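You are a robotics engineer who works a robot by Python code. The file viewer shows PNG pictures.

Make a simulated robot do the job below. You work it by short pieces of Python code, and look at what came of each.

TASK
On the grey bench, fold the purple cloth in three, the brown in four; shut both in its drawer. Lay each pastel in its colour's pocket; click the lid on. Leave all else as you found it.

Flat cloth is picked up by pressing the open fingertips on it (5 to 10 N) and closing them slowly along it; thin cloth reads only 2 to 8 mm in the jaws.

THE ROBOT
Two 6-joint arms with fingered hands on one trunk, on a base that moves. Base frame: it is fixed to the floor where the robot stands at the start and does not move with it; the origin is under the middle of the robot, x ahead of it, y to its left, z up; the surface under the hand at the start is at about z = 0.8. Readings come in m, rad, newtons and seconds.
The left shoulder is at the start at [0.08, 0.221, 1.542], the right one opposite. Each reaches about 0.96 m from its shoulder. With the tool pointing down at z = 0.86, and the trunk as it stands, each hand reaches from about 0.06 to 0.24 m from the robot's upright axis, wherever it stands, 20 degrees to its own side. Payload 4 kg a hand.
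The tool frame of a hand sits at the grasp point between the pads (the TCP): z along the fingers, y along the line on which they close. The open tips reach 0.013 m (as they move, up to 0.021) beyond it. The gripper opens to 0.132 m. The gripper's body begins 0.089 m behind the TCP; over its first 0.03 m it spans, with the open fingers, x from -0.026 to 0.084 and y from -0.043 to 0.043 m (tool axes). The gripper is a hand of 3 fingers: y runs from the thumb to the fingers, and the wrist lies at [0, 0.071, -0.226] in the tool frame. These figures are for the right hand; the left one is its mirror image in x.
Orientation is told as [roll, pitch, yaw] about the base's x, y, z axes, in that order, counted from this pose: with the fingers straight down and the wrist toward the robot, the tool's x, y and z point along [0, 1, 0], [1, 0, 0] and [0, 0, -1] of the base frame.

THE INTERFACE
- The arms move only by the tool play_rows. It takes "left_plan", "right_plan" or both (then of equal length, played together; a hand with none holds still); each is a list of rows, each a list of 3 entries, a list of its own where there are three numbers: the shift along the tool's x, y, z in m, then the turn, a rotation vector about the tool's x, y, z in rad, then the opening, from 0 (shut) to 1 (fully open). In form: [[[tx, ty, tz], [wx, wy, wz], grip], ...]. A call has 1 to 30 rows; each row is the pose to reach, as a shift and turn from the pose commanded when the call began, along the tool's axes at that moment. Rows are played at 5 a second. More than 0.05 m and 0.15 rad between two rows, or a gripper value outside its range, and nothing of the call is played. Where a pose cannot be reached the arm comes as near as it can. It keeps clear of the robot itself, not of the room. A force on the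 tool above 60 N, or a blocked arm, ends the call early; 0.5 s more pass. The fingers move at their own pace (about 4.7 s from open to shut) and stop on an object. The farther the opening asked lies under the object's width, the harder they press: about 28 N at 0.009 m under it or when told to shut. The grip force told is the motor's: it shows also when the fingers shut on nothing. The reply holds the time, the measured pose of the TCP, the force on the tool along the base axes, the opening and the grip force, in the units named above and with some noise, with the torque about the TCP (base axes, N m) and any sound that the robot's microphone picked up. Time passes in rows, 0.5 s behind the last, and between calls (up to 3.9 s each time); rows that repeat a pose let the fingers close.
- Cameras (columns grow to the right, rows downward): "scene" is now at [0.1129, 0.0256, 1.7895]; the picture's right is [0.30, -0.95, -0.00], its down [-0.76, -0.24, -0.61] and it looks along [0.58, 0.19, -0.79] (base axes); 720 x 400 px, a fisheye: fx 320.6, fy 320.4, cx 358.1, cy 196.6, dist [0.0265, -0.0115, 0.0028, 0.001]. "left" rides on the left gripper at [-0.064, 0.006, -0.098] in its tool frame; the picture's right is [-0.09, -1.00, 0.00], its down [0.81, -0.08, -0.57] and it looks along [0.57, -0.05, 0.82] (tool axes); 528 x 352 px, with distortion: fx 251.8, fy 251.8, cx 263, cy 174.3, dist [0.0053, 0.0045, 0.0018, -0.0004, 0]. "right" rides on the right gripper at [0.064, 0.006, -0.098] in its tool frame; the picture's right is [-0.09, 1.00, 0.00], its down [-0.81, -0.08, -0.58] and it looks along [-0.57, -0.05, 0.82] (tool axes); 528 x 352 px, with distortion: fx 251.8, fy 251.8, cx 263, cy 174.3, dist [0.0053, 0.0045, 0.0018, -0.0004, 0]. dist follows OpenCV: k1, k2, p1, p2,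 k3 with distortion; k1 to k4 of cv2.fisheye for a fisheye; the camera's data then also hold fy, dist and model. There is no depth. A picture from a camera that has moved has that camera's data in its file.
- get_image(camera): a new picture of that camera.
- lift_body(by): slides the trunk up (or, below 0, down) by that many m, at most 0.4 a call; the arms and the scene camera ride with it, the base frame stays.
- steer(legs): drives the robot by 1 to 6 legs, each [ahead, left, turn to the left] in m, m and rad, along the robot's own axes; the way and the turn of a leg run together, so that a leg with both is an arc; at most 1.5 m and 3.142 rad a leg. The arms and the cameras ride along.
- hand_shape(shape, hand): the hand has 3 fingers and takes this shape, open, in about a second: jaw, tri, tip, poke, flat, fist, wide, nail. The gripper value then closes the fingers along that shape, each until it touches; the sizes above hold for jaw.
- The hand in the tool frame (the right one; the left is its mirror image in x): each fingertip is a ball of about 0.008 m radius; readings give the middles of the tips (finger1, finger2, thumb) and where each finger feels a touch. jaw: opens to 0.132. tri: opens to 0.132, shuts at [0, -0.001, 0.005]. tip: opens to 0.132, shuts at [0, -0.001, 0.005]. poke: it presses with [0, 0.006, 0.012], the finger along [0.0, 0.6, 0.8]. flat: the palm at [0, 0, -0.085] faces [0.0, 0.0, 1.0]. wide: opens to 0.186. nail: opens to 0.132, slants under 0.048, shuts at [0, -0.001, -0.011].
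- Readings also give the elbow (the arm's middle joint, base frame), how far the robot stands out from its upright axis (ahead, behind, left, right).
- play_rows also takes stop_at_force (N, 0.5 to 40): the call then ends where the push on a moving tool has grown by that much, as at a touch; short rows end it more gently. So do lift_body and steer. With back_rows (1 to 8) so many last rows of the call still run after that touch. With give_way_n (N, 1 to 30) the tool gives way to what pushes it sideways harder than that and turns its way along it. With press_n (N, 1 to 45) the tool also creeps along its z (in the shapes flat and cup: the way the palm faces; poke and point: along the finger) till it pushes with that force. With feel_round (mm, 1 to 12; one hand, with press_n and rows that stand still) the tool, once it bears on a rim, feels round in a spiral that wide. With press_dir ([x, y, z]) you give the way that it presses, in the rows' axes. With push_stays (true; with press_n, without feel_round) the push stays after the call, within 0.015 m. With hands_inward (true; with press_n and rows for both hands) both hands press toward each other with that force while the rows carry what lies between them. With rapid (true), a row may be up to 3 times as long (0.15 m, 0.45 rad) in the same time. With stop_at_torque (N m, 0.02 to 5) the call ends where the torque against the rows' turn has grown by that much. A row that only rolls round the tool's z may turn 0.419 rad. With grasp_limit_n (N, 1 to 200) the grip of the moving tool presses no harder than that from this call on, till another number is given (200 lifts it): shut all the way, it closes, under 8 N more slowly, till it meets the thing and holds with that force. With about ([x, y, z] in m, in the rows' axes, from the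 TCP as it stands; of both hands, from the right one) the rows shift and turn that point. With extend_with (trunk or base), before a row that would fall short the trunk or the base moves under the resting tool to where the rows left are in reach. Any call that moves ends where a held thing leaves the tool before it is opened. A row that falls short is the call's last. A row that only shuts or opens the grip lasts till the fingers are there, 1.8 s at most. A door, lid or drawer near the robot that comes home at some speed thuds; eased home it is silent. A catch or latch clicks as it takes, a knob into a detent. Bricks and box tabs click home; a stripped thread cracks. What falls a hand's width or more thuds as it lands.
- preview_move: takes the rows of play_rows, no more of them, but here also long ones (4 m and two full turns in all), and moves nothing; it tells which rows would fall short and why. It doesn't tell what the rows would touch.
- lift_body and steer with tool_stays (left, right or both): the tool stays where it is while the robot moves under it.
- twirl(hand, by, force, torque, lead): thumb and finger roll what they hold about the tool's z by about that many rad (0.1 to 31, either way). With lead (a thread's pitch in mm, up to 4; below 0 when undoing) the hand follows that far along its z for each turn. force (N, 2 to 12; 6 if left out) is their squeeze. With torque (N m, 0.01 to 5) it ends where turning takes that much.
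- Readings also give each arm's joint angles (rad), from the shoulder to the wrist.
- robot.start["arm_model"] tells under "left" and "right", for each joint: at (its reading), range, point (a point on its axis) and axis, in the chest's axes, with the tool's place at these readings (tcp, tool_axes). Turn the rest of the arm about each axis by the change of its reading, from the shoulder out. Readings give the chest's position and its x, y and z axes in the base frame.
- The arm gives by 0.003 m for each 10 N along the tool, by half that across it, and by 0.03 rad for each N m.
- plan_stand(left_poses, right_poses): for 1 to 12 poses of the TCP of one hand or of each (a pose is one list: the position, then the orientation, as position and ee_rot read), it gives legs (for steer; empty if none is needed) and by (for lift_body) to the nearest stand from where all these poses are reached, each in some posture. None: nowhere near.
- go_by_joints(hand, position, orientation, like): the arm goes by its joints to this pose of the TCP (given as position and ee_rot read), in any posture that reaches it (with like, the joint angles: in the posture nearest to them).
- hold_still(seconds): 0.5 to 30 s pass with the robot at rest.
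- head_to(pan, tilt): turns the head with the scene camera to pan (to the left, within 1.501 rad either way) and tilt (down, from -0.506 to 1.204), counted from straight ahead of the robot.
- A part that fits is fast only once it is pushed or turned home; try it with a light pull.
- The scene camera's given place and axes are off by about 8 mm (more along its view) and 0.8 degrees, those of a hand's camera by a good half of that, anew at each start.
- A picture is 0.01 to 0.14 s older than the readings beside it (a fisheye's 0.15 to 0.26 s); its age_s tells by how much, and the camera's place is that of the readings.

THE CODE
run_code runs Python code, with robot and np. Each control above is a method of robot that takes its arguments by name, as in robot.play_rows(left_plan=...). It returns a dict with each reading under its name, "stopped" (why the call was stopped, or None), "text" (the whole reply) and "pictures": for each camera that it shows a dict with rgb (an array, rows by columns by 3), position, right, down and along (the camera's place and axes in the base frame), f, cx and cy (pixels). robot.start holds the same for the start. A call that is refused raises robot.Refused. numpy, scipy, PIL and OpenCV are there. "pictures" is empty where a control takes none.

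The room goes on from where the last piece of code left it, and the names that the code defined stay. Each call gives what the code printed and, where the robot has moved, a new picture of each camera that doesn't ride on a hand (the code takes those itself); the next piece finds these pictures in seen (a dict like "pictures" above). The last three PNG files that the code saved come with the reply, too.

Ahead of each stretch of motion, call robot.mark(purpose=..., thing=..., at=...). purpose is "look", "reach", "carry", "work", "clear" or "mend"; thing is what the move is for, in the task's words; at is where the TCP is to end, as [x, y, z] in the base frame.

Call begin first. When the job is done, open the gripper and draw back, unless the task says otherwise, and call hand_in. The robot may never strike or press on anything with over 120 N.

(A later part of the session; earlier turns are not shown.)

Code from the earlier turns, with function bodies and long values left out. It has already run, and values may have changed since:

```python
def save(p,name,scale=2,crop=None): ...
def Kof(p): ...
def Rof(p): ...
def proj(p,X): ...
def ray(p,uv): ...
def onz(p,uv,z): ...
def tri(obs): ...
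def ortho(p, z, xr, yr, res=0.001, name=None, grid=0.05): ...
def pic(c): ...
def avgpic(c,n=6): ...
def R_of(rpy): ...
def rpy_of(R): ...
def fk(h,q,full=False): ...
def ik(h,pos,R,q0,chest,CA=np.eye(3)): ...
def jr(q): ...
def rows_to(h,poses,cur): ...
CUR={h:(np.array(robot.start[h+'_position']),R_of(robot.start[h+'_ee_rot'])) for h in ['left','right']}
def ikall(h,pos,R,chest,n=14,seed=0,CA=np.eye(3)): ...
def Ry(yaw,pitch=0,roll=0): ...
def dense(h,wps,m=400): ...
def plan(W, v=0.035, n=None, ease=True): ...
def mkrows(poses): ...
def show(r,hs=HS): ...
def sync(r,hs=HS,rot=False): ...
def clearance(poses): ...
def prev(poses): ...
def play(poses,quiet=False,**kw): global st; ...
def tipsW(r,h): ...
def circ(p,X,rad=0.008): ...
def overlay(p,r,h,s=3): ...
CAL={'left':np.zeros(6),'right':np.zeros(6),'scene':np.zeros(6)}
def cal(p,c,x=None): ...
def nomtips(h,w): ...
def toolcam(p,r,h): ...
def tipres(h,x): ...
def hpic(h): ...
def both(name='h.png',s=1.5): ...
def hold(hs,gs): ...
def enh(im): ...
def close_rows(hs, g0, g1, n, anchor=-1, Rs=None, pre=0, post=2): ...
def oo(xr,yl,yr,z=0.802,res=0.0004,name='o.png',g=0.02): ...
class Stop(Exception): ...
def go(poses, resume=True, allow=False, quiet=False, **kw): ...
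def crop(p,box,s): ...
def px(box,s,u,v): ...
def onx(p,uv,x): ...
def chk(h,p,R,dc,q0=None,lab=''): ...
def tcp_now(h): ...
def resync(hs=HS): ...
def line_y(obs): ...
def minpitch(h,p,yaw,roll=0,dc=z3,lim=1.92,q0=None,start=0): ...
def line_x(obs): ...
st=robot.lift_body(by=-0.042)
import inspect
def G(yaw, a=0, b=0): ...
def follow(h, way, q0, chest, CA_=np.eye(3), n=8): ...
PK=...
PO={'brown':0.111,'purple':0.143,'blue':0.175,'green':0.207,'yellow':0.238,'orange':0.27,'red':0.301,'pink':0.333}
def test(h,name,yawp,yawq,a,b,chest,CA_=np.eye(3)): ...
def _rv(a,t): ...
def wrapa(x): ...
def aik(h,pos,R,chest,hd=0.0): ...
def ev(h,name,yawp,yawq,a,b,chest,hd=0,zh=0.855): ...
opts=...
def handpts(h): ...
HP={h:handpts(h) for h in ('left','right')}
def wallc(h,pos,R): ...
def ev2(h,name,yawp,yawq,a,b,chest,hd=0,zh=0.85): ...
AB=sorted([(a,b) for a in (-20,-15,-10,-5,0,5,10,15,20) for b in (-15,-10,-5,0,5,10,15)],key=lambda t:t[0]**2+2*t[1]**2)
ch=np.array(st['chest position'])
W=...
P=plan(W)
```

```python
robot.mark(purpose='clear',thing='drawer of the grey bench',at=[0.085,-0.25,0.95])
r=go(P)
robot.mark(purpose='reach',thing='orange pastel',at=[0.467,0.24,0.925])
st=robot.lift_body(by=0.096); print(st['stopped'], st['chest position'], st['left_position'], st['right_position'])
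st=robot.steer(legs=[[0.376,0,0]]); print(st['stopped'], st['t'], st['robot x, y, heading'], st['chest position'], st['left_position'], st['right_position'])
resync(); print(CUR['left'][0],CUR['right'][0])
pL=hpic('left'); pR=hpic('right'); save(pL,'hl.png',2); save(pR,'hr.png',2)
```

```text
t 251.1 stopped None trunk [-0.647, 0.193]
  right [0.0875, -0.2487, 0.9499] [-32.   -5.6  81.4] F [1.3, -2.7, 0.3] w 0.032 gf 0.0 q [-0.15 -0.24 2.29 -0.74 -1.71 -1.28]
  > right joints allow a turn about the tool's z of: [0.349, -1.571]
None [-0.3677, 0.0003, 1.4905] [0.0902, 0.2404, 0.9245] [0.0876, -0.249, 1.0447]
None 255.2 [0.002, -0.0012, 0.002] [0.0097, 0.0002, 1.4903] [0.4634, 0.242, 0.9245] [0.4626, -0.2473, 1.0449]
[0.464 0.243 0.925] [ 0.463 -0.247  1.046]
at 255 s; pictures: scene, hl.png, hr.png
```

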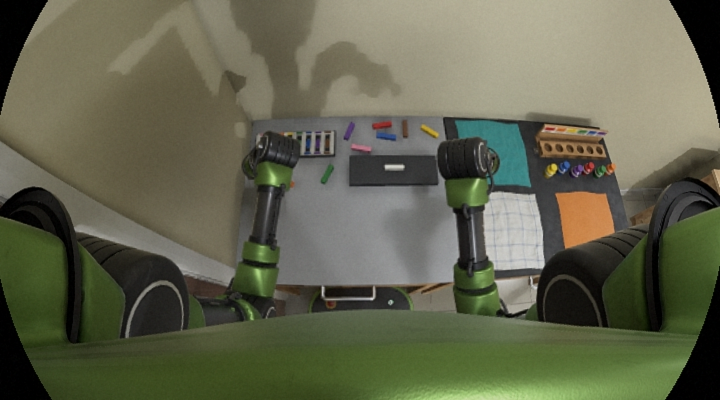

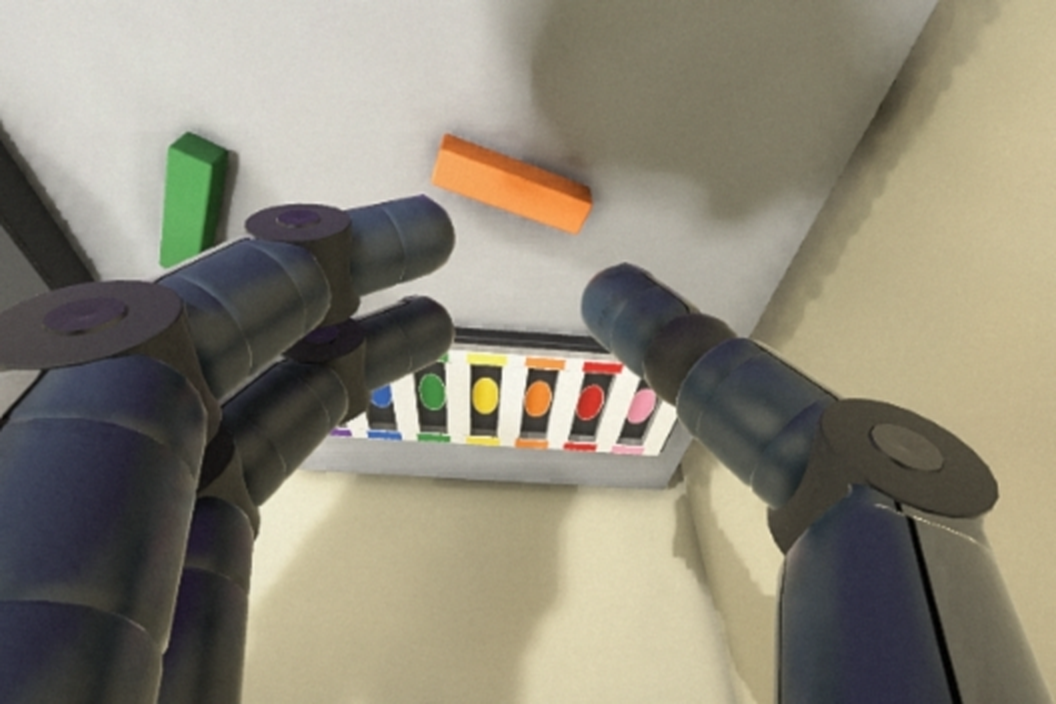

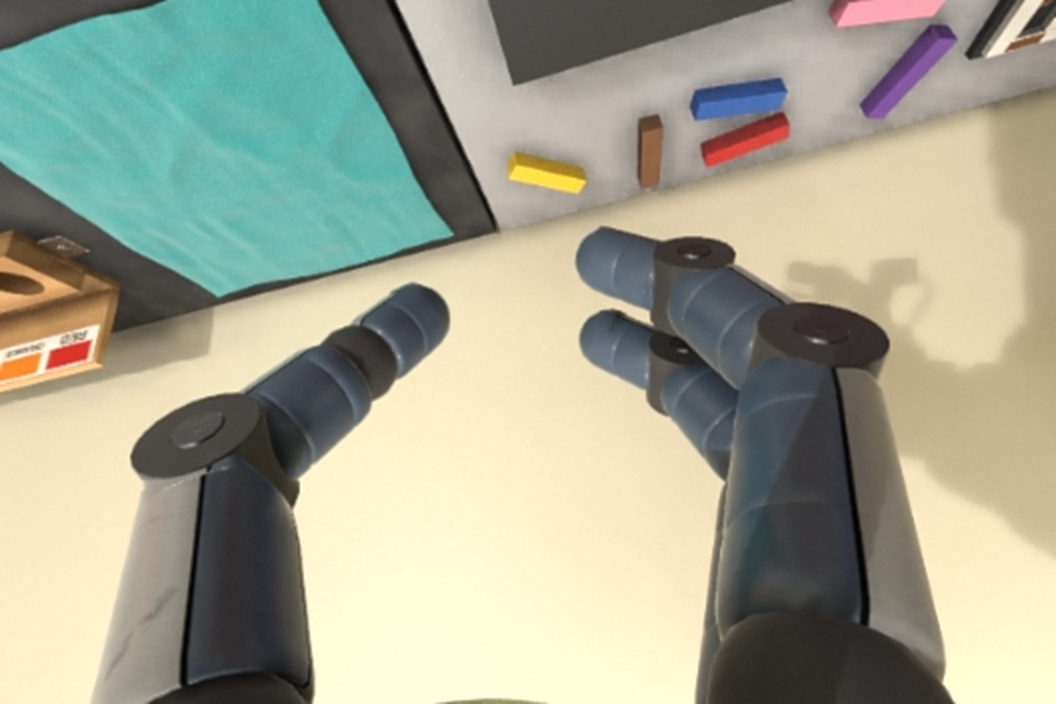

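```python
def havg(h,n=4):
    ps=[hpic(h) for _ in range(n)]
    q=dict(ps[-1]); q['rgb']=np.mean([x['rgb'].astype(float) for x in ps],0).round().astype(np.uint8)
    for k in ('position','right','down','along'):
        q[k]=np.mean([np.array(x[k]) for x in ps],0)
    return q
pL=havg('left'); pR=havg('right'); pS=avgpic('scene',6)
L0=pL; R0_=pR; S0=pS
save(pL,'a.png',6,crop=(150,150,360,250))
save(pL,'b.png',5,crop=(60,50,320,150))
save(pR,'c.png',5,crop=(240,0,528,120))
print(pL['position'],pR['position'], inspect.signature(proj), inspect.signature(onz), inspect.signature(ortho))
```

```text
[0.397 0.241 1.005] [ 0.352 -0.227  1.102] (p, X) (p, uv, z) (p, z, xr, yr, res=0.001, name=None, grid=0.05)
at 255 s; pictures: a.png, b.png, c.png
```

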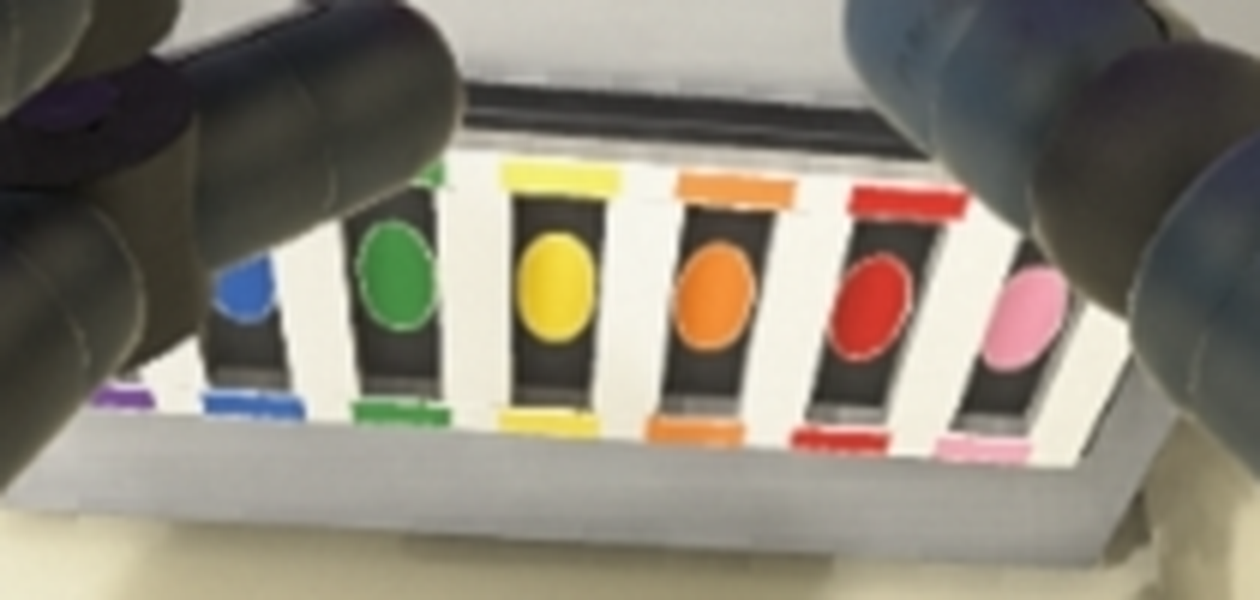

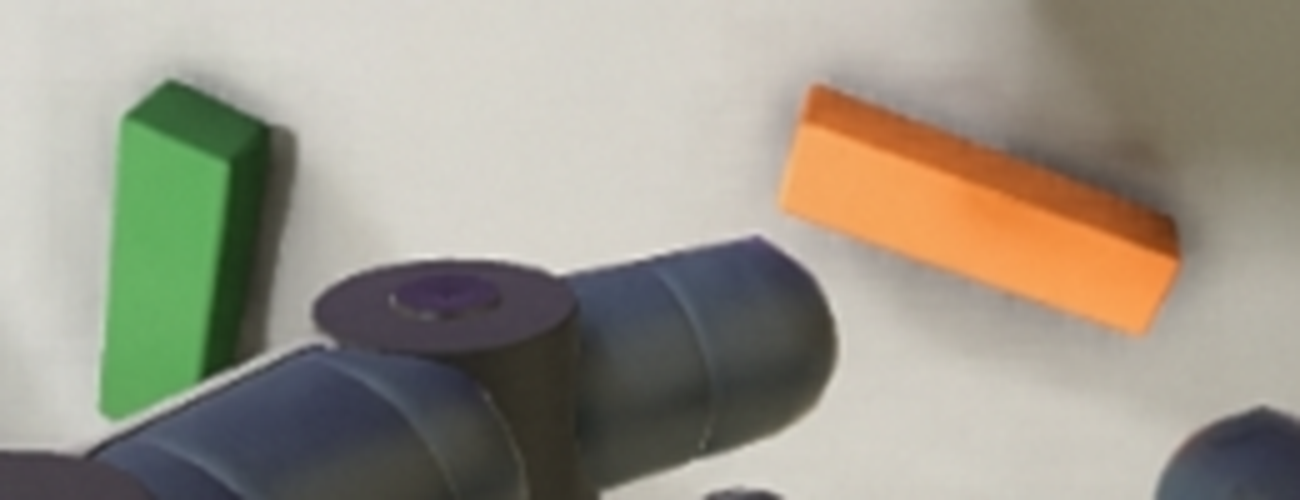

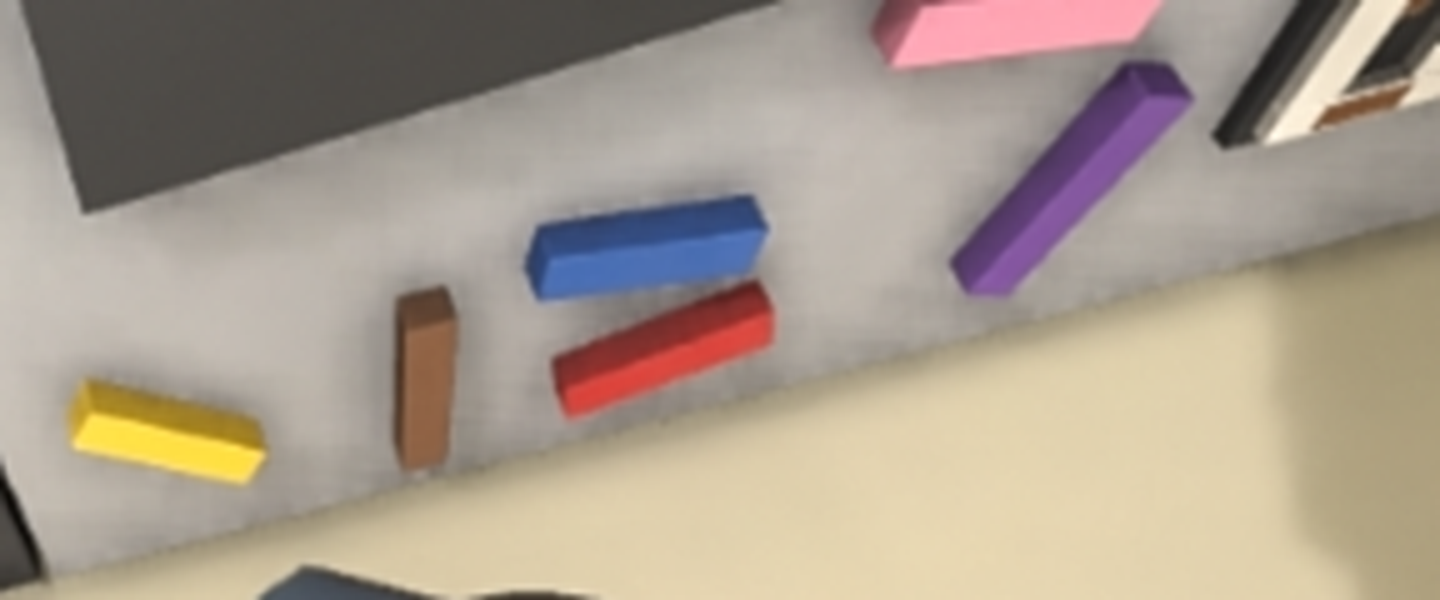

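```python
from scipy.optimize import least_squares
def uvc(pt,scale,crop): return (crop[0]+(pt[0]+0.5)/scale-0.5, crop[1]+(pt[1]+0.5)/scale-0.5)
def cub(x,y,al,L,w,h,z0=0.8):
    u=np.array([np.cos(al),np.sin(al),0]); v=np.array([-np.sin(al),np.cos(al),0])
    return {(i,j,k):np.array([x,y,z0])+i*L/2*u+j*w/2*v+np.array([0,0,k*h]) for i in(-1,1) for j in(-1,1) for k in(0,1)}
def fitc(p,obs,x0,free=True,dims=(0.06,0.014,0.014)):
    def f(x):
        C=cub(*x) if free else cub(*x,*dims)
        return np.concatenate([np.ravel(proj(p,C[k]))-np.array(uv) for k,uv in obs])
    s=least_squares(f,list(x0)+(list(dims) if free else []),x_scale=0.01)
    return s.x,np.abs(s.fun).max()
cb=(60,50)
ob=[((-1,1,0),(815,82)),((1,1,0),(1176,216)),((-1,1,1),(802,122)),((1,1,1),(1183,260)),((1,-1,1),(1143,339)),((-1,-1,1),(777,210))]
x,e=fitc(pL,[(k,uvc(v,5,cb)) for k,v in ob],(0.49,0.243,1.3)); print('orange',np.round(x,4),np.degrees(x[2]),e)
ob=[((-1,-1,0),(170,78)),((-1,1,0),(270,125)),((-1,-1,1),(122,119)),((-1,1,1),(229,163)),((1,-1,1),(99,412))]
x,e=fitc(pL,[(k,uvc(v,5,cb)) for k,v in ob],(0.52,0.105,-0.4)); print('green',np.round(x,4),np.degrees(x[2]),e)
for z in (0.812,0.816):
    print(z)
    ca=(150,150)
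    for nm,pts in {'yellow':[(511,193),(608,198),(596,412),(513,409)],'orange':[(686,205),(780,211),(740,424),(660,419)],'red':[(858,217),(951,222),(885,432),(806,427)],'edge':[(500,162),(970,192),(1075,467),(205,420)]}.items():
        print(nm,[np.round(onz(pL,uvc(q_,6,ca),z)[0,:2],4).tolist() for q_ in pts])
ortho(pL,0.812,(0.44,0.76),(0.05,0.40),0.0003,'o.png',0.02)
ortho(pR,0.814,(0.54,0.76),(-0.30,0.15),0.0003,'o2.png',0.02);
```

```text
orange [0.497 0.241 1.288 0.065 0.016 0.015] 73.77114120405412 0.2800544733685655
green [ 0.521  0.103 -0.445  0.063  0.015  0.015] -25.48314289095218 0.40836843021911307
0.812
yellow [[0.6037, 0.2241], [0.6034, 0.2421], [0.672, 0.2428], [0.6726, 0.2247]]
orange [[0.604, 0.2568], [0.604, 0.2745], [0.6735, 0.2746], [0.6733, 0.2569]]
red [[0.6043, 0.2894], [0.604, 0.3071], [0.6734, 0.3069], [0.6732, 0.2892]]
edge [[0.5956, 0.222], [0.5956, 0.3089], [0.6829, 0.3522], [0.6832, 0.157]]
0.816
yellow [[0.5994, 0.2244], [0.5991, 0.2421], [0.6663, 0.2427], [0.6669, 0.225]]
orange [[0.5997, 0.2564], [0.5997, 0.2738], [0.6678, 0.2739], [0.6676, 0.2566]]
red [[0.6, 0.2884], [0.5997, 0.3057], [0.6677, 0.3055], [0.6675, 0.2882]]
edge [[0.5915, 0.2224], [0.5915, 0.3074], [0.6769, 0.3498], [0.6772, 0.1587]]
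at 255 s; pictures: o.png, o2.png
```

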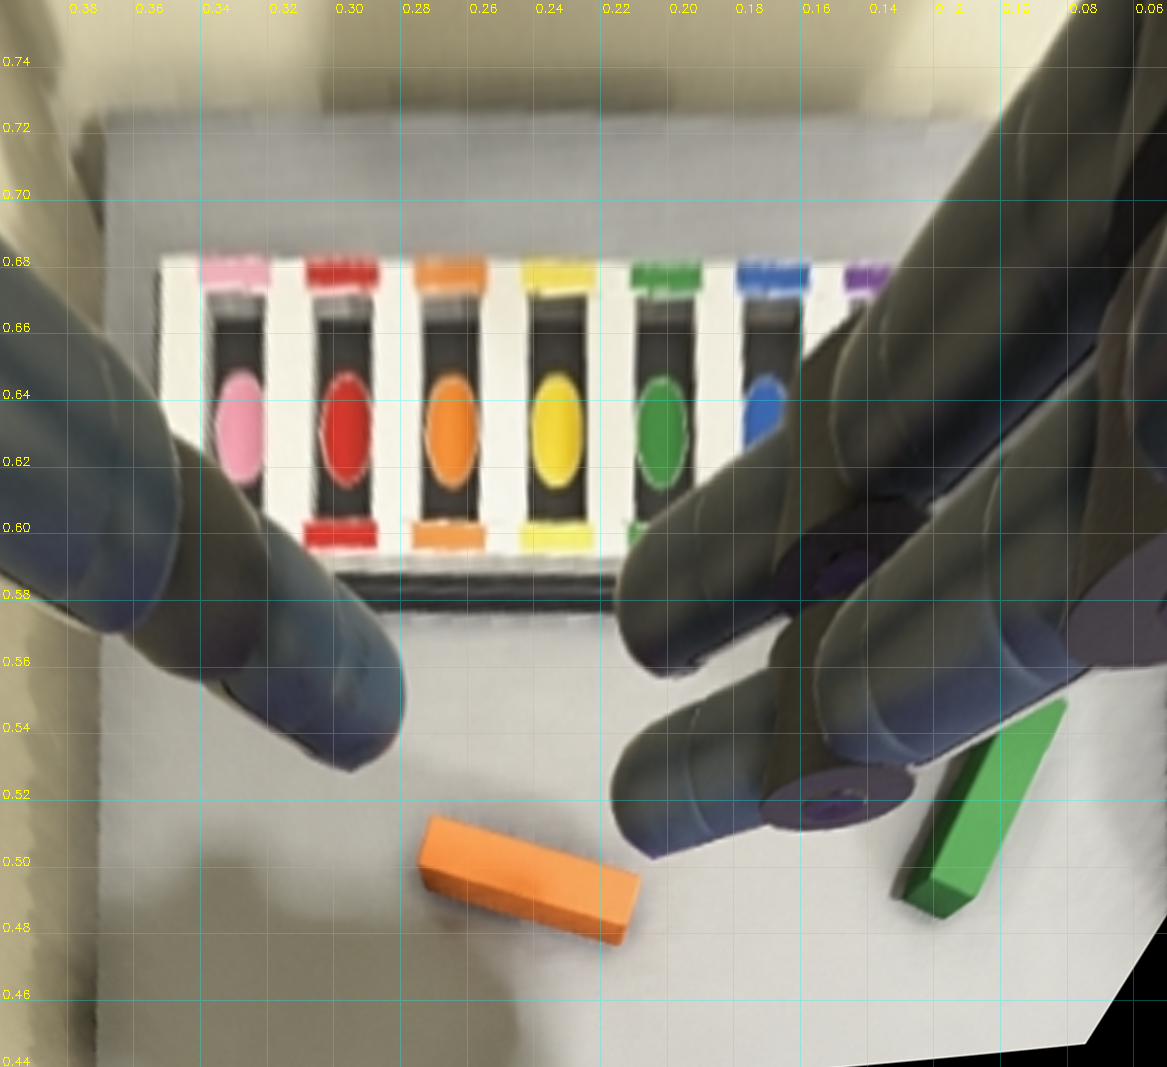

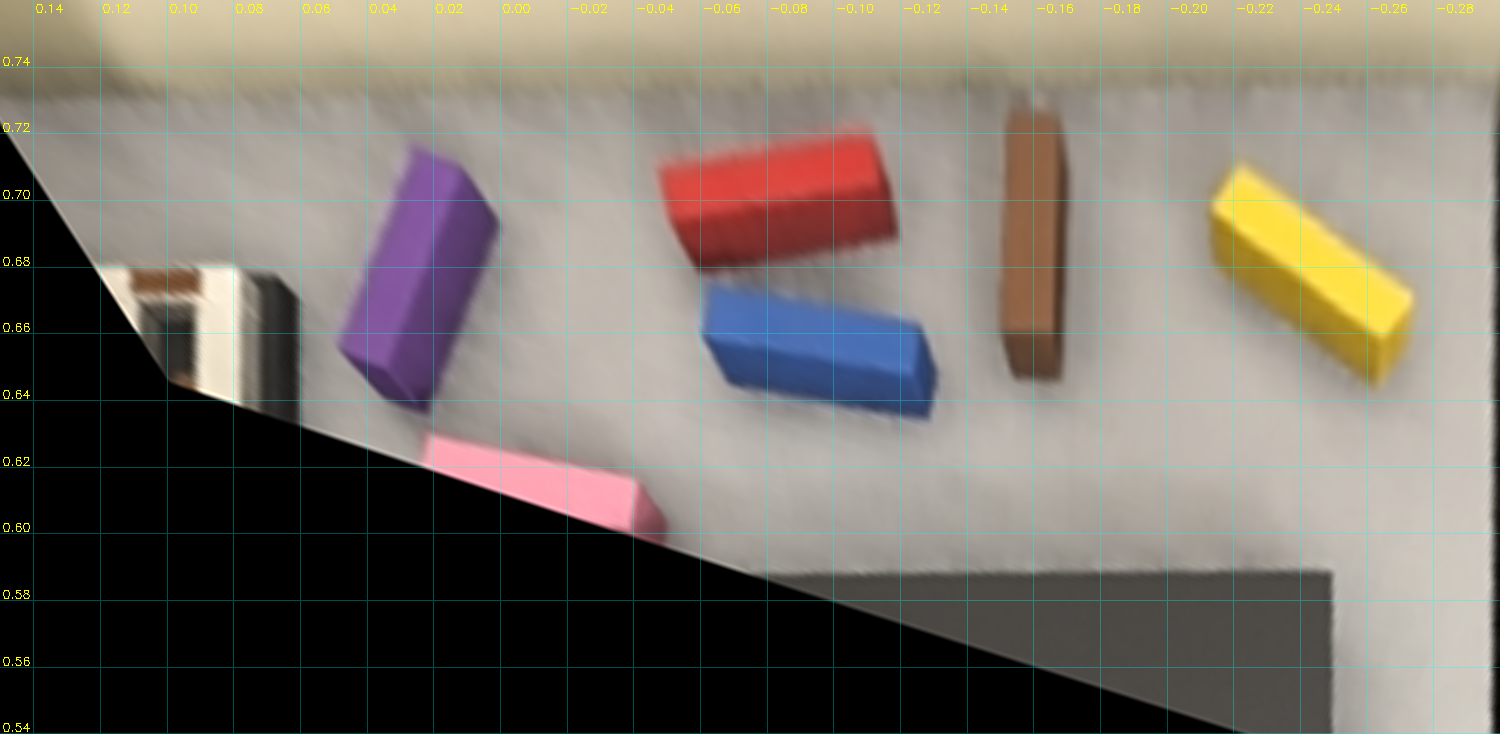

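```python
def toolray(p,h,uv,xplane,pos,R):
    d=np.ravel(ray(p,uv)); o=np.array(p['position'])
    ot=R.T@(o-pos); dt=R.T@d
    return ot+dt*(xplane-ot[0])/dt[0]
pos,R=CUR['left']
print(st['left_fingertips'],st['left_gripper_width'])
for nm,uv,xp in [('f1 distal joint',(298/2,217/2),-0.021),('f1 mid joint',(85/2,317/2),-0.023),('thumb joint',(907/2,446/2),-0.012),('f2 distal',(325/2,336/2),0.003)]:
    print(nm,np.round(toolray(pL,'left',uv,xp,pos,R),4))
# project the picture on the planes of thumb and finger
import cv2
from PIL import Image
def planeview(p,pos,R,xp,name=None,res=0.0002):
    ys=np.arange(-0.08,0.08,res); zs=np.arange(-0.07,0.025,res)
    Y,Z=np.meshgrid(ys,zs); X=np.stack([np.full(Y.size,xp),Y.ravel(),Z.ravel()],1)@R.T+pos
    uv=np.array(proj(p,X),np.float32).reshape(*Y.shape,2)
    im=cv2.remap(p['rgb'],uv[...,0],uv[...,1],cv2.INTER_CUBIC).copy()
    for y_ in np.arange(-0.08,0.081,0.01):
        k=int((y_+0.08)/res); cv2.line(im,(k,0),(k,im.shape[0]),(0,255,255) if abs(y_)>1e-6 else (255,0,0),1)
    for z_ in np.arange(-0.07,0.021,0.01):
        k=int((z_+0.07)/res); cv2.line(im,(0,k),(im.shape[1],k),(0,255,255) if abs(z_)>1e-6 else (255,0,0),1)
    return im
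a_=planeview(pL,pos,R,0.0); b_=planeview(pL,pos,R,-0.012)
Image.fromarray(np.vstack([a_,b_])).save('pv.png')
```

```text
[[-0.0117, 0.0207, 0.0056], [0.0123, 0.0206, 0.0057], [0.0, -0.0228, 0.0043]] 0.0263
f1 distal joint [-0.021  0.035 -0.013]
f1 mid joint [-0.023  0.043 -0.048]
thumb joint [-0.012 -0.048 -0.047]
f2 distal [ 0.003  0.035 -0.011]
at 255 s; pictures: pv.png
```

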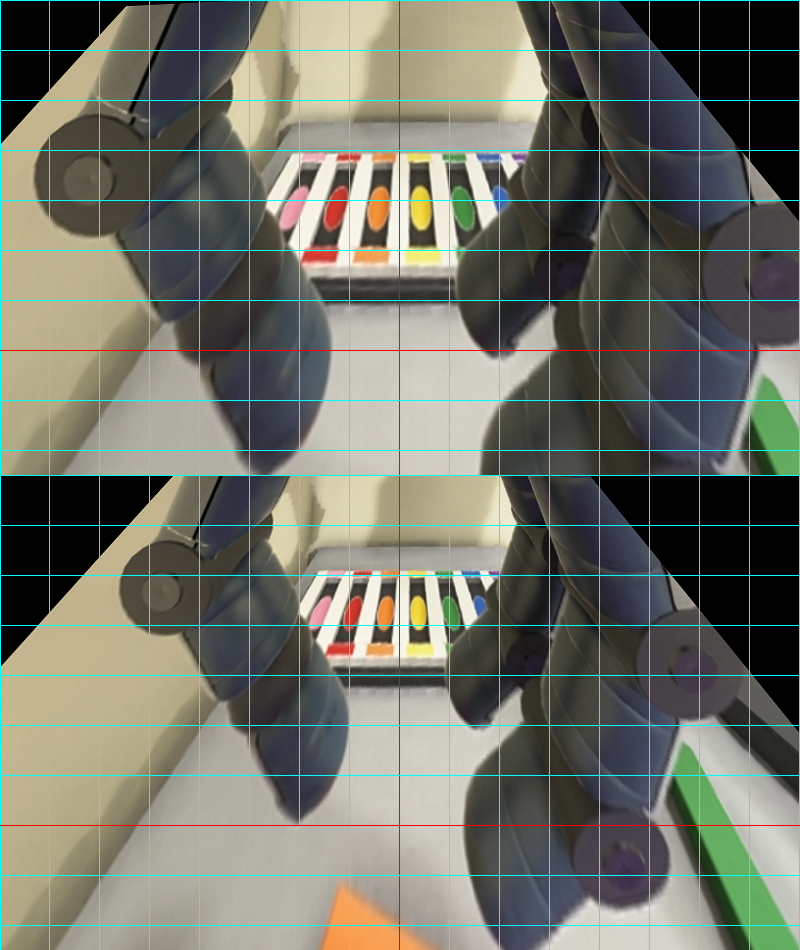

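```python
def chestnow():
    p_=pic('scene'); return np.array(st['chest position'])
ch=np.array(st['chest position'])
for dz in (0,0.02,0.04):
    for yw,a,b in [(-16,-2,0),(-16,-6,0),(-22,-6,0),(-16,-6,-4),(-16,-6,4)]:
        q,D,e=aik('left',np.array([0.497,0.241,0.8175]),G(yw,a,b),ch+[0,0,dz]); q1,D1,e=aik('left',np.array([0.497,0.241,0.835]),G(yw,a,b),ch+[0,0,dz])
        print(dz,yw,a,b,'j5 %.3f / %.3f D %.3f'%(q[5],q1[5],D))
    print('  place',[round(aik('left',np.array([0.638,0.2657,z]),G(-90,-4,0),ch+[0,0,dz])[1],3) for z in (0.86,0.84,0.826)])
```

```text
0 -16 -2 0 j5 -2.033 / -2.091 D 0.649
0 -16 -6 0 j5 -1.997 / -2.053 D 0.636
0 -22 -6 0 j5 -1.980 / -2.034 D 0.634
0 -16 -6 -4 j5 -1.991 / -2.046 D 0.633
0 -16 -6 4 j5 -2.003 / -2.059 D 0.639
  place [np.float64(0.683), np.float64(0.695), np.float64(0.704)]
0.02 -16 -2 0 j5 -1.964 / -2.025 D 0.663
0.02 -16 -6 0 j5 -1.930 / -1.989 D 0.650
0.02 -22 -6 0 j5 -1.914 / -1.972 D 0.648
0.02 -16 -6 -4 j5 -1.925 / -1.983 D 0.647
0.02 -16 -6 4 j5 -1.935 / -1.995 D 0.653
  place [np.float64(0.695), np.float64(0.707), np.float64(0.716)]
0.04 -16 -2 0 j5 -1.888 / -1.955 D 0.677
0.04 -16 -6 0 j5 -1.859 / -1.922 D 0.664
0.04 -22 -6 0 j5 -1.844 / -1.905 D 0.663
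0.04 -16 -6 -4 j5 -1.855 / -1.917 D 0.661
0.04 -16 -6 4 j5 -1.862 / -1.926 D 0.668
  place [np.float64(0.707), np.float64(0.72), np.float64(0.729)]
at 255 s; pictures: none, as the robot has not moved
```

```python
def achk(P,h,ch=None,hd=0):
    ch=np.array(st['chest position']) if ch is None else ch
    Q=[];Ds=[];mx=0;my=-1;ez=9
    for p_,R,g in P[h]:
        q,D,e=aik(h,p_,R,ch,hd); Ds.append(D)
        if q is not None: Q.append(q); ez=min(ez,e[2])
        x_,y_=wallc(h,p_,R); mx=max(mx,x_); my=max(my,y_)
    Q=np.array(Q)
    print(f'  {h}: rows {len(P[h])} Dmax %.3f j5 %.2f..%.2f j6 %.2f..%.2f maxx %.3f maxy %.3f elbz %.3f'%(max(Ds),Q[:,5].min(),Q[:,5].max(),Q[:,6].min(),Q[:,6].max(),mx,my,ez))
    return max(Ds)<0.716 and np.abs(Q[:,5]).max()<1.99 and np.abs(Q[:,6]).max()<2.98
robot.mark(purpose='reach',thing='orange pastel',at=[0.497,0.241,0.8175])
st=robot.lift_body(by=0.04); resync(); print(st['chest position'],CUR['left'][0])
W={'left':[(np.array([0.482,0.241,0.89]),G(-50,-8,-5),0.25),(np.array([0.497,0.241,0.838]),G(-16.2,-3,0),0.25)]}
P=plan(W)
if achk(P,'left') and prev(P):
    r=go(P)
    L1=havg('left'); save(L1,'hl.png',2)
```

```text
[0.0051, 0.0002, 1.53] [0.463 0.243 0.965]
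  left: rows 16 Dmax 0.662 j5 -1.96..-1.69 j6 -1.47..-0.31 maxx 0.620 maxy 0.299 elbz 1.154
 clear left maxy 0.287 maxx 0.608 ikerr 0.0000 |j5| 1.96 |j6| 1.47 [0.01 0.31 1.02 -0.19 -1.95 -0.31]
16 rows: every row is in reach
t 260.0 stopped None trunk [-0.783, 0.057]
  left [0.496, 0.2406, 0.8378] [ -0.1  -2.8 -16.1] F [1.1, -1.1, 0.6] w 0.0306 gf 0.2 q [0.01 0.29 1.05 -0.18 -1.96 -0.30]
  > left joints allow a turn about the tool's z of: [2.618, -3.316]
at 260 s; pictures: scene, hl.png
```

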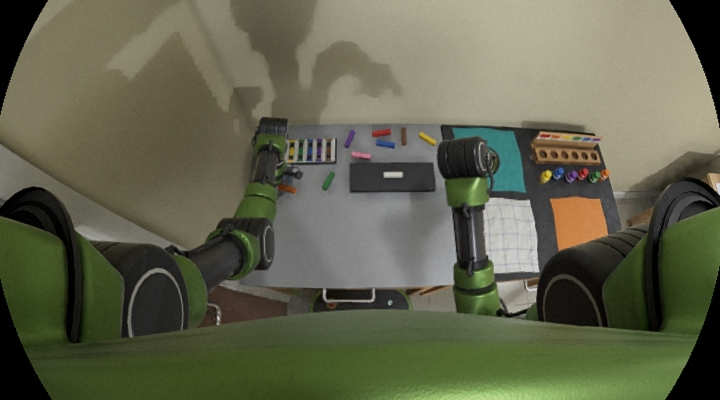

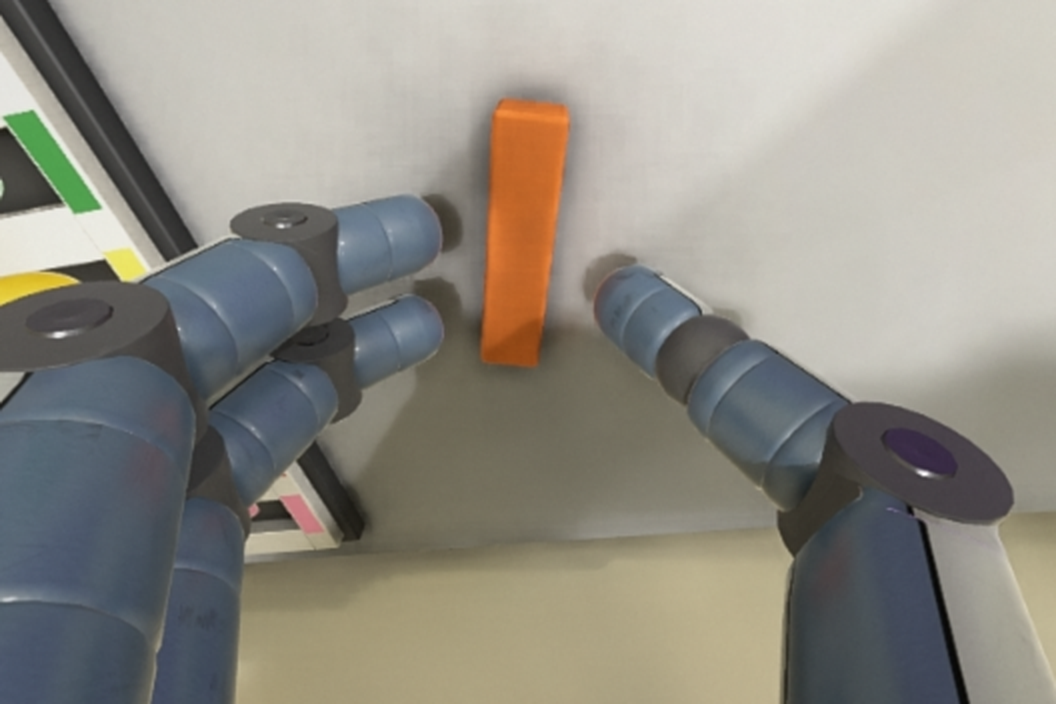

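```python
from scipy.spatial import ConvexHull
DIM=(0.064,0.015,0.015)
def cmask(p,seed_uv,name):
    rgb=p['rgb'].astype(np.float32)+8
    ch_=rgb/rgb.sum(2,keepdims=True)
    u,v=int(round(seed_uv[0])),int(round(seed_uv[1]))
    ref=np.median(ch_[v-2:v+3,u-2:u+3].reshape(-1,3),0)
    g=np.array([0.345,0.338,0.317]); d=ref-g; n=np.linalg.norm(d); d/=n
    t=(ch_-g)@d/n; perp=np.linalg.norm((ch_-g)-((ch_-g)@d)[...,None]*d,axis=2)/n
    S=4
    t4=cv2.resize(t.astype(np.float32),None,fx=S,fy=S,interpolation=cv2.INTER_CUBIC); p4=cv2.resize(perp.astype(np.float32),None,fx=S,fy=S,interpolation=cv2.INTER_CUBIC)
    m=((t4>0.5)&(p4<0.45*np.maximum(t4,0.8))).astype(np.uint8)
    m=cv2.morphologyEx(m,cv2.MORPH_OPEN,np.ones((5,5),np.uint8))
    n_,lab=cv2.connectedComponents(m); l=lab[v*S+2,u*S+2]
    m=(lab==l).astype(np.uint8) if l>0 else m*0
    cs,_=cv2.findContours(m,cv2.RETR_EXTERNAL,cv2.CHAIN_APPROX_NONE)
    cnt=max(cs,key=len)[:,0,:].astype(float)
    cnt=(cnt+0.5)/S-0.5
    H_,Wd=p['rgb'].shape[:2]
    cnt=cnt[(cnt[:,0]>1)&(cnt[:,1]>1)&(cnt[:,0]<Wd-2)&(cnt[:,1]<H_-2)]
    return cnt[::4]
def hulld(uv,pts):
    h_=ConvexHull(uv); return (pts@h_.equations[:,:2].T+h_.equations[:,2]).max(1)
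CORN=np.array([[i,j,k] for i in(-.5,.5) for j in(-.5,.5) for k in(-.5,.5)])
EDG=[(a,b) for a in range(8) for b in range(a) if np.abs(CORN[a]-CORN[b]).sum()==1]
def drawc(p,Xs,name,crop=None,scale=3,cnts=()):
    im=cv2.resize(p['rgb'],None,fx=scale,fy=scale,interpolation=cv2.INTER_CUBIC).copy()
    f=lambda q:(int(round(((q[0]+0.5)*scale-0.5)*8)),int(round(((q[1]+0.5)*scale-0.5)*8)))
    for cnt in cnts:
        for q in cnt: cv2.circle(im,f(q),6,(255,0,255),-1,cv2.LINE_AA,3)
    for X in Xs:
        uv=proj(p,X)
        E=EDG if len(X)==8 else [(i,(i+1)%len(X)) for i in range(len(X))]
        for a,b in E: cv2.line(im,f(uv[a]),f(uv[b]),(0,255,255),1,cv2.LINE_AA,3)
    if crop: im=im[crop[1]*scale:crop[3]*scale,crop[0]*scale:crop[2]*scale]
    if name: Image.fromarray(im).save(name)
    return im
def stickX(x,y,al,zc=0.8085):
    return (CORN*DIM)@_rv([0,0,1],al).T+[x,y,zc]
def fitstick(p,name,x0,z0=0.801,seed=None,draw='f.png',freez=False):
    sd=np.ravel(proj(p,np.array([x0[0],x0[1],0.815]))) if seed is None else seed
    cnt=cmask(p,sd,name)
    def f(x): return hulld(np.array(proj(p,stickX(x[0],x[1],x[2],z0+0.0075+(x[3] if freez else 0)))),cnt)+0.12
    xi=[x0[0],x0[1],np.radians(x0[2])]+([0] if freez else [])
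    s=least_squares(f,xi,x_scale=[0.001,0.001,0.02]+([0.001] if freez else []),loss='soft_l1',f_scale=1.0,diff_step=None)
    s=least_squares(f,s.x,x_scale=[0.001,0.001,0.02]+([0.001] if freez else []),loss='cauchy',f_scale=0.6)
    x=s.x; print(f'{name}: x %.4f y %.4f ang %.1f'%(x[0],x[1],np.degrees(x[2])),('dz %.4f'%x[3] if freez else ''),'medres %.2f n %d'%(np.median(np.abs(s.fun)),len(cnt)))
    X=stickX(x[0],x[1],x[2],z0+0.0075+(x[3] if freez else 0))
    if draw: drawc(p,[X],draw,cnts=[cnt],scale=2)
    return np.array([x[0],x[1],np.degrees(x[2])])
fitstick(L0,'orange',(0.497,0.241,74),draw=None)
fitstick(L1,'orange',(0.497,0.241,74),draw=None,freez=True)
so=fitstick(L1,'orange',(0.497,0.241,74))
ST={}
for n_,x0 in [('purple',(0.68,0.03,-17)),('red',(0.708,-0.08,100)),('blue',(0.662,-0.094,80)),('brown',(0.694,-0.16,0)),('yellow',(0.684,-0.244,52))]:
    ST[n_]=fitstick(R0_,n_,x0,draw=None)
ST['green']=np.array([0.521,0.103,-25.5]); ST['pink']=np.array([0.615,-0.008,78])
print(CAL)
```

```text
orange: x 0.4969 y 0.2415 ang 73.8  medres 0.26 n 190
orange: x 0.4959 y 0.2388 ang 73.7 dz 0.0065 medres 0.16 n 318
orange: x 0.4967 y 0.2398 ang 72.7  medres 0.92 n 318
purple: x 0.6813 y 0.0288 ang -20.6  medres 0.22 n 111
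red: x 0.7061 y -0.0816 ang 100.2  medres 0.23 n 102
blue: x 0.6600 y -0.0939 ang 79.2  medres 0.20 n 112
brown: x 0.6926 y -0.1590 ang -1.7  medres 0.17 n 83
yellow: x 0.6828 y -0.2434 ang 52.8  medres 0.09 n 92
{'left': array([ 0.004,  0.005,  0.013, -0.003, -0.004,  0.005]), 'right': array([ 0.003,  0.004, -0.009, -0.003, -0.001, -0.012]), 'scene': array([0., 0., 0., 0., 0., 0.])}
at 260 s; pictures: f.png
```

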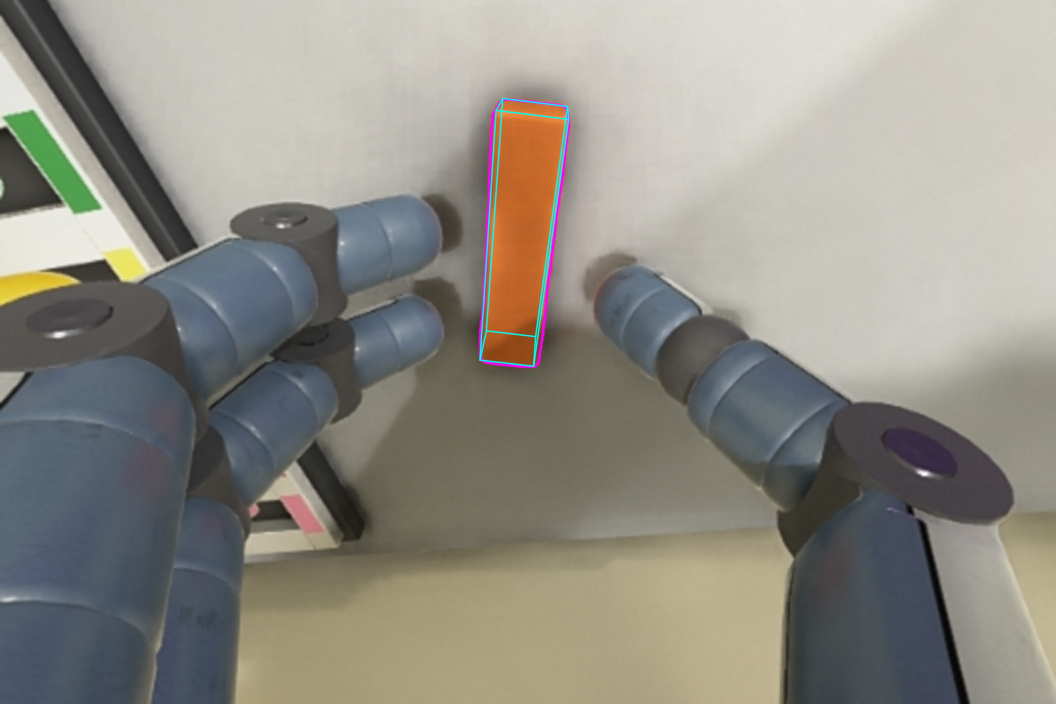

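```python
c0=cmask(L0,np.ravel(proj(L0,np.array([0.497,0.241,0.815]))),''); c1=cmask(L1,np.ravel(proj(L1,np.array([0.497,0.241,0.815]))),'')
def f(x):
    X0=(CORN*[x[6],x[7],x[7]])@_rv([0,0,1],x[2]).T+[x[0],x[1],0.801+x[7]/2]; X1=(CORN*[x[6],x[7],x[7]])@_rv([0,0,1],x[5]).T+[x[3],x[4],0.801+x[7]/2]
    return np.r_[hulld(np.array(proj(L0,X0)),c0),hulld(np.array(proj(L1,X1)),c1)]+0.12
s=least_squares(f,[0.497,0.241,1.29,0.497,0.24,1.29,0.064,0.015],x_scale=0.001,loss='soft_l1',f_scale=0.5); print(s.x.round(4).tolist(),np.median(np.abs(s.fun)))
pk=np.array([s.x[3],s.x[4],0.8178]); yw=np.degrees(s.x[5])-90; Rk=G(yw,-3,0)
pk=pk+Rk[:,1]*0.0008*np.array([1,1,0])
robot.mark(purpose='reach',thing='orange pastel',at=pk.tolist())
p0=CUR['left'][0]
P={'left':[(p0+(pk-p0)*t,Rk,g) for t,g in [(0.35,0.23),(0.75,0.21),(1,0.2),(1,0.2)]]}
r=go(P)
P={'left':[(pk,Rk,g) for g in (0.0,0.0,0.0)]}
r=go(P,grasp_limit_n=8)
print(r['left_fingertips'], r.get('left_touch'))
L2=havg('left',2); save(L2,'hl.png',2)
```

```text
[0.4968, 0.2414, 1.2901, 0.4964, 0.2399, 1.2848, 0.0641, 0.0157] 0.23202008438115218
t 261.1 stopped None trunk [-0.783, 0.057]
  left [0.4953, 0.2387, 0.8183] [ -0.1  -2.9 -16.2] F [0.7, -0.7, 0.6] w 0.027 gf 0.1 q [0.00 0.32 0.95 -0.18 -1.89 -0.29]
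  > left joints allow a turn about the tool's z of: [2.618, -3.316]
t 262.7 stopped None trunk [-0.783, 0.057]
  left [0.4954, 0.2388, 0.8181] [ -0.1  -2.9 -16.2] F [1.0, -0.6, 0.5] w 0.0126 gf 7.7 q [0.00 0.32 0.95 -0.18 -1.89 -0.29]
  > left_mean force: [0.95, -0.74, 0.63]
  > left_touch: [[-0.0125, 0.0075, 0.005], [0.0118, 0.0067, 0.0049], [0.0004, -0.0092, 0.004]]
  > right_mean force: [1.2, -2.88, 0.35]
  > left joints allow a turn about the tool's z of: [2.618, -3.316]
[[-0.0111, 0.0143, 0.0043], [0.0118, 0.013, 0.0058], [-0.0004, -0.015, 0.0037]] [[-0.0125, 0.0075, 0.005], [0.0118, 0.0067, 0.0049], [0.0004, -0.0092, 0.004]]
at 263 s; pictures: scene, hl.png
```

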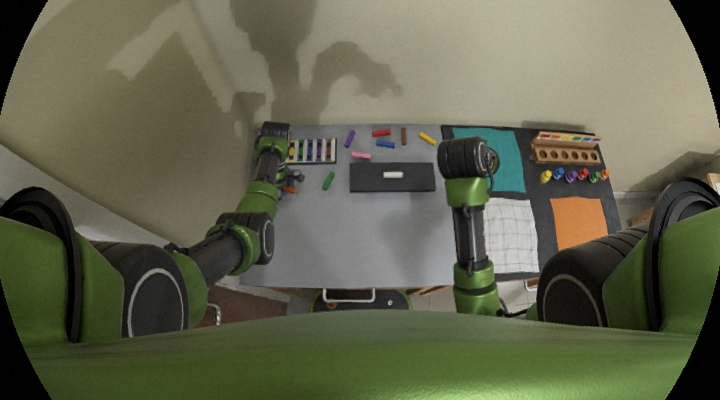

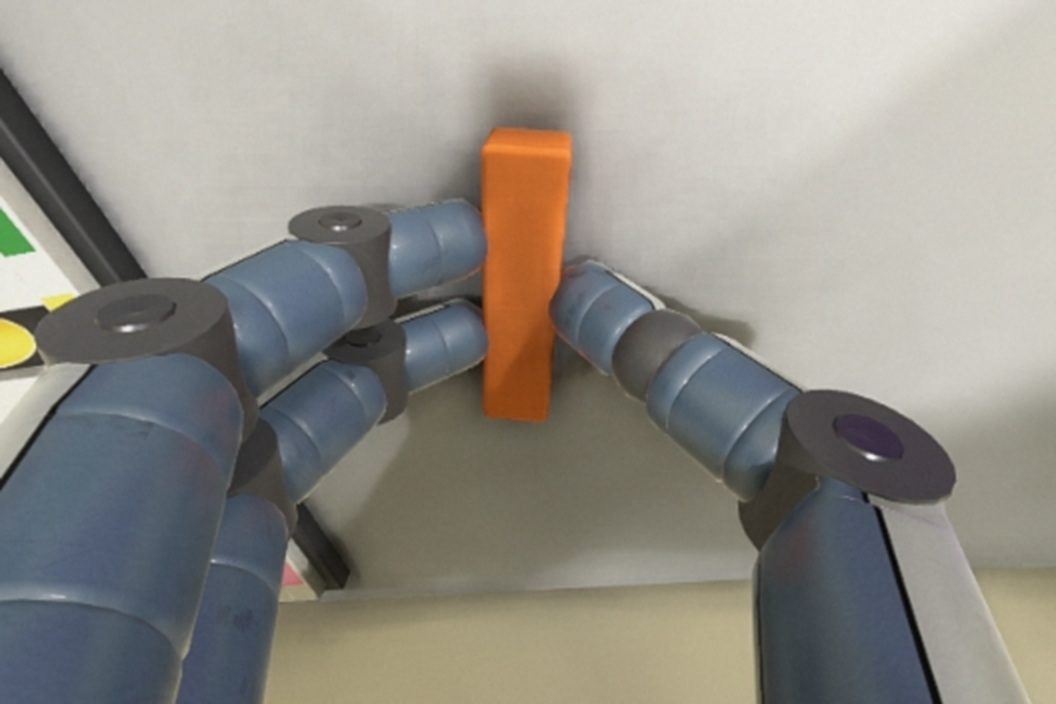

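```python
DIM=(0.0641,0.0157,0.0157)
def stickX(x,y,al,zc=0.8085):
    return (CORN*DIM)@_rv([0,0,1],al).T+[x,y,zc+0.00035]
def wallview(p,x,yr,zr,res=0.001):
    ys=np.arange(yr[1],yr[0],-res); zs=np.arange(zr[1],zr[0],-res)
    Y,Z=np.meshgrid(ys,zs); X=np.stack([np.full(Y.size,x),Y.ravel(),Z.ravel()],1)
    uv=np.array(proj(p,X),np.float32).reshape(*Y.shape,2)
    return cv2.remap(p['rgb'],uv[...,0],uv[...,1],cv2.INTER_CUBIC)
ims=[np.hstack([wallview(q_,x,(-0.35,0.35),(0.76,1.12)) for q_ in (S0,R0_)]) for x in (0.755,)]
A_=ims[0]; 
def norm_(im):
    g=im.astype(float).mean(2); return g
Image.fromarray(A_).save('w.png')
for x in np.arange(0.735,0.80,0.005):
    a_=norm_(wallview(S0,x,(-0.02,0.17),(0.92,1.08))); b_=norm_(wallview(R0_,x,(-0.02,0.17),(0.92,1.08)))
    a_=cv2.GaussianBlur(a_,(0,0),2)-cv2.GaussianBlur(a_,(0,0),20); b_=cv2.GaussianBlur(b_,(0,0),2)-cv2.GaussianBlur(b_,(0,0),20)
    print(round(x,3),round(np.corrcoef(a_.ravel(),b_.ravel())[0,1],3),end=' | ')
for n_ in ST:
    try: fitstick(S0,n_,ST[n_],draw=None)
    except Exception as e: print(n_,e)
```

```text
0.735 0.407 | 0.74 0.456 | 0.745 0.429 | 0.75 0.36 | 0.755 0.284 | 0.76 0.213 | 0.765 0.151 | 0.77 0.108 | 0.775 0.086 | 0.78 0.085 | 0.785 0.099 | 0.79 0.111 | 0.795 0.111 | 0.8 0.09 | purple: x 0.6850 y 0.0332 ang -19.3  medres 0.12 n 40
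red: x 0.7104 y -0.0771 ang 101.7  medres 0.40 n 43
blue: x 0.6660 y -0.0901 ang 80.9  medres 0.23 n 46
brown: x 0.7004 y -0.1549 ang -2.9  medres 0.26 n 38
yellow: x 0.6893 y -0.2391 ang 54.9  medres 0.24 n 39
green: x 0.5249 y 0.1004 ang -22.2  medres 0.40 n 41
pink: x 0.6189 y -0.0063 ang 77.8  medres 0.13 n 48
at 263 s; pictures: w.png
```

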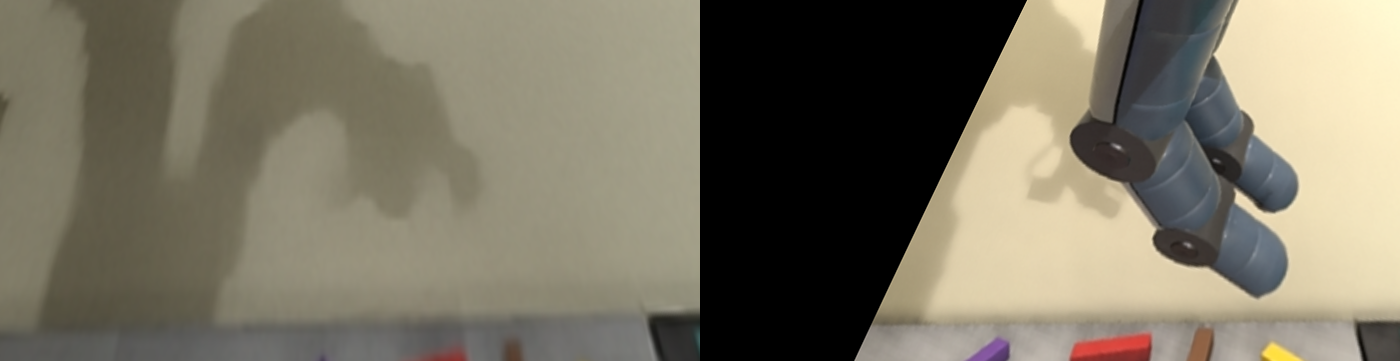

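```python
W={'left':[(pk+[0.002,0,0.017],G(-21,-3,0),0.0),(np.array([0.555,0.252,0.862]),G(-58,-3,0),0.0),(np.array([0.625,0.265,0.86]),G(-90,-3,0),0.0)]}
P=plan(W)
print(aik('left',np.array([0.625,0.265,0.86]),G(-90,-3,0),np.array([0.008,0,1.33])))
if achk(P,'left') and prev(P):
    robot.mark(purpose='carry',thing='orange pastel',at=[0.638,0.2657,0.824])
    r=go(P)
    L3=havg('left',3)
    st=robot.lift_body(by=-0.20,tool_stays='left'); print(st['stopped'],st['t'],st['chest position'],st['left_position'],st['right_position'],st['left_gripper_width'])
    Rl=CUR['left'][1]; resync(); print(CUR['left'][0])
    L4=havg('left',3); save(L4,'hl.png',2); save(L0,'z.png',5,crop=(300,190,420,352))
```

```text
(array([-0.026,  0.474,  0.   ,  1.422, -0.675, -1.846, -1.753]), np.float64(0.5932887609717726), array([0.289, 0.215, 1.015]))
  left: rows 16 Dmax 0.701 j5 -1.93..-1.33 j6 -1.35..-0.31 maxx 0.691 maxy 0.322 elbz 1.185
 clear left maxy 0.286 maxx 0.680 ikerr 0.0000 |j5| 1.93 |j6| 1.35 [-0.03 0.56 0.68 -0.67 -1.33 -1.35]
16 rows: every row is in reach
t 266.3 stopped None trunk [-0.783, 0.057]
  left [0.6237, 0.2646, 0.8599] [ -0.4  -3.2 -89.8] F [0.4, -1.0, -0.7] w 0.0126 gf 8.3 q [-0.03 0.54 0.73 -0.66 -1.35 -1.37]
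  > left_touch: [[-0.0118, 0.0076, 0.0049], [0.0112, 0.0067, 0.0051], [-0.0001, -0.0091, 0.0042]]
  > left joints allow a turn about the tool's z of: [1.396, -0.349]
None 269.7 [0.0056, 0.0003, 1.3306] [0.6232, 0.2645, 0.8607] [0.4611, -0.2475, 0.8864] 0.013
[0.624 0.265 0.861]
at 270 s; pictures: scene, hl.png, z.png
```

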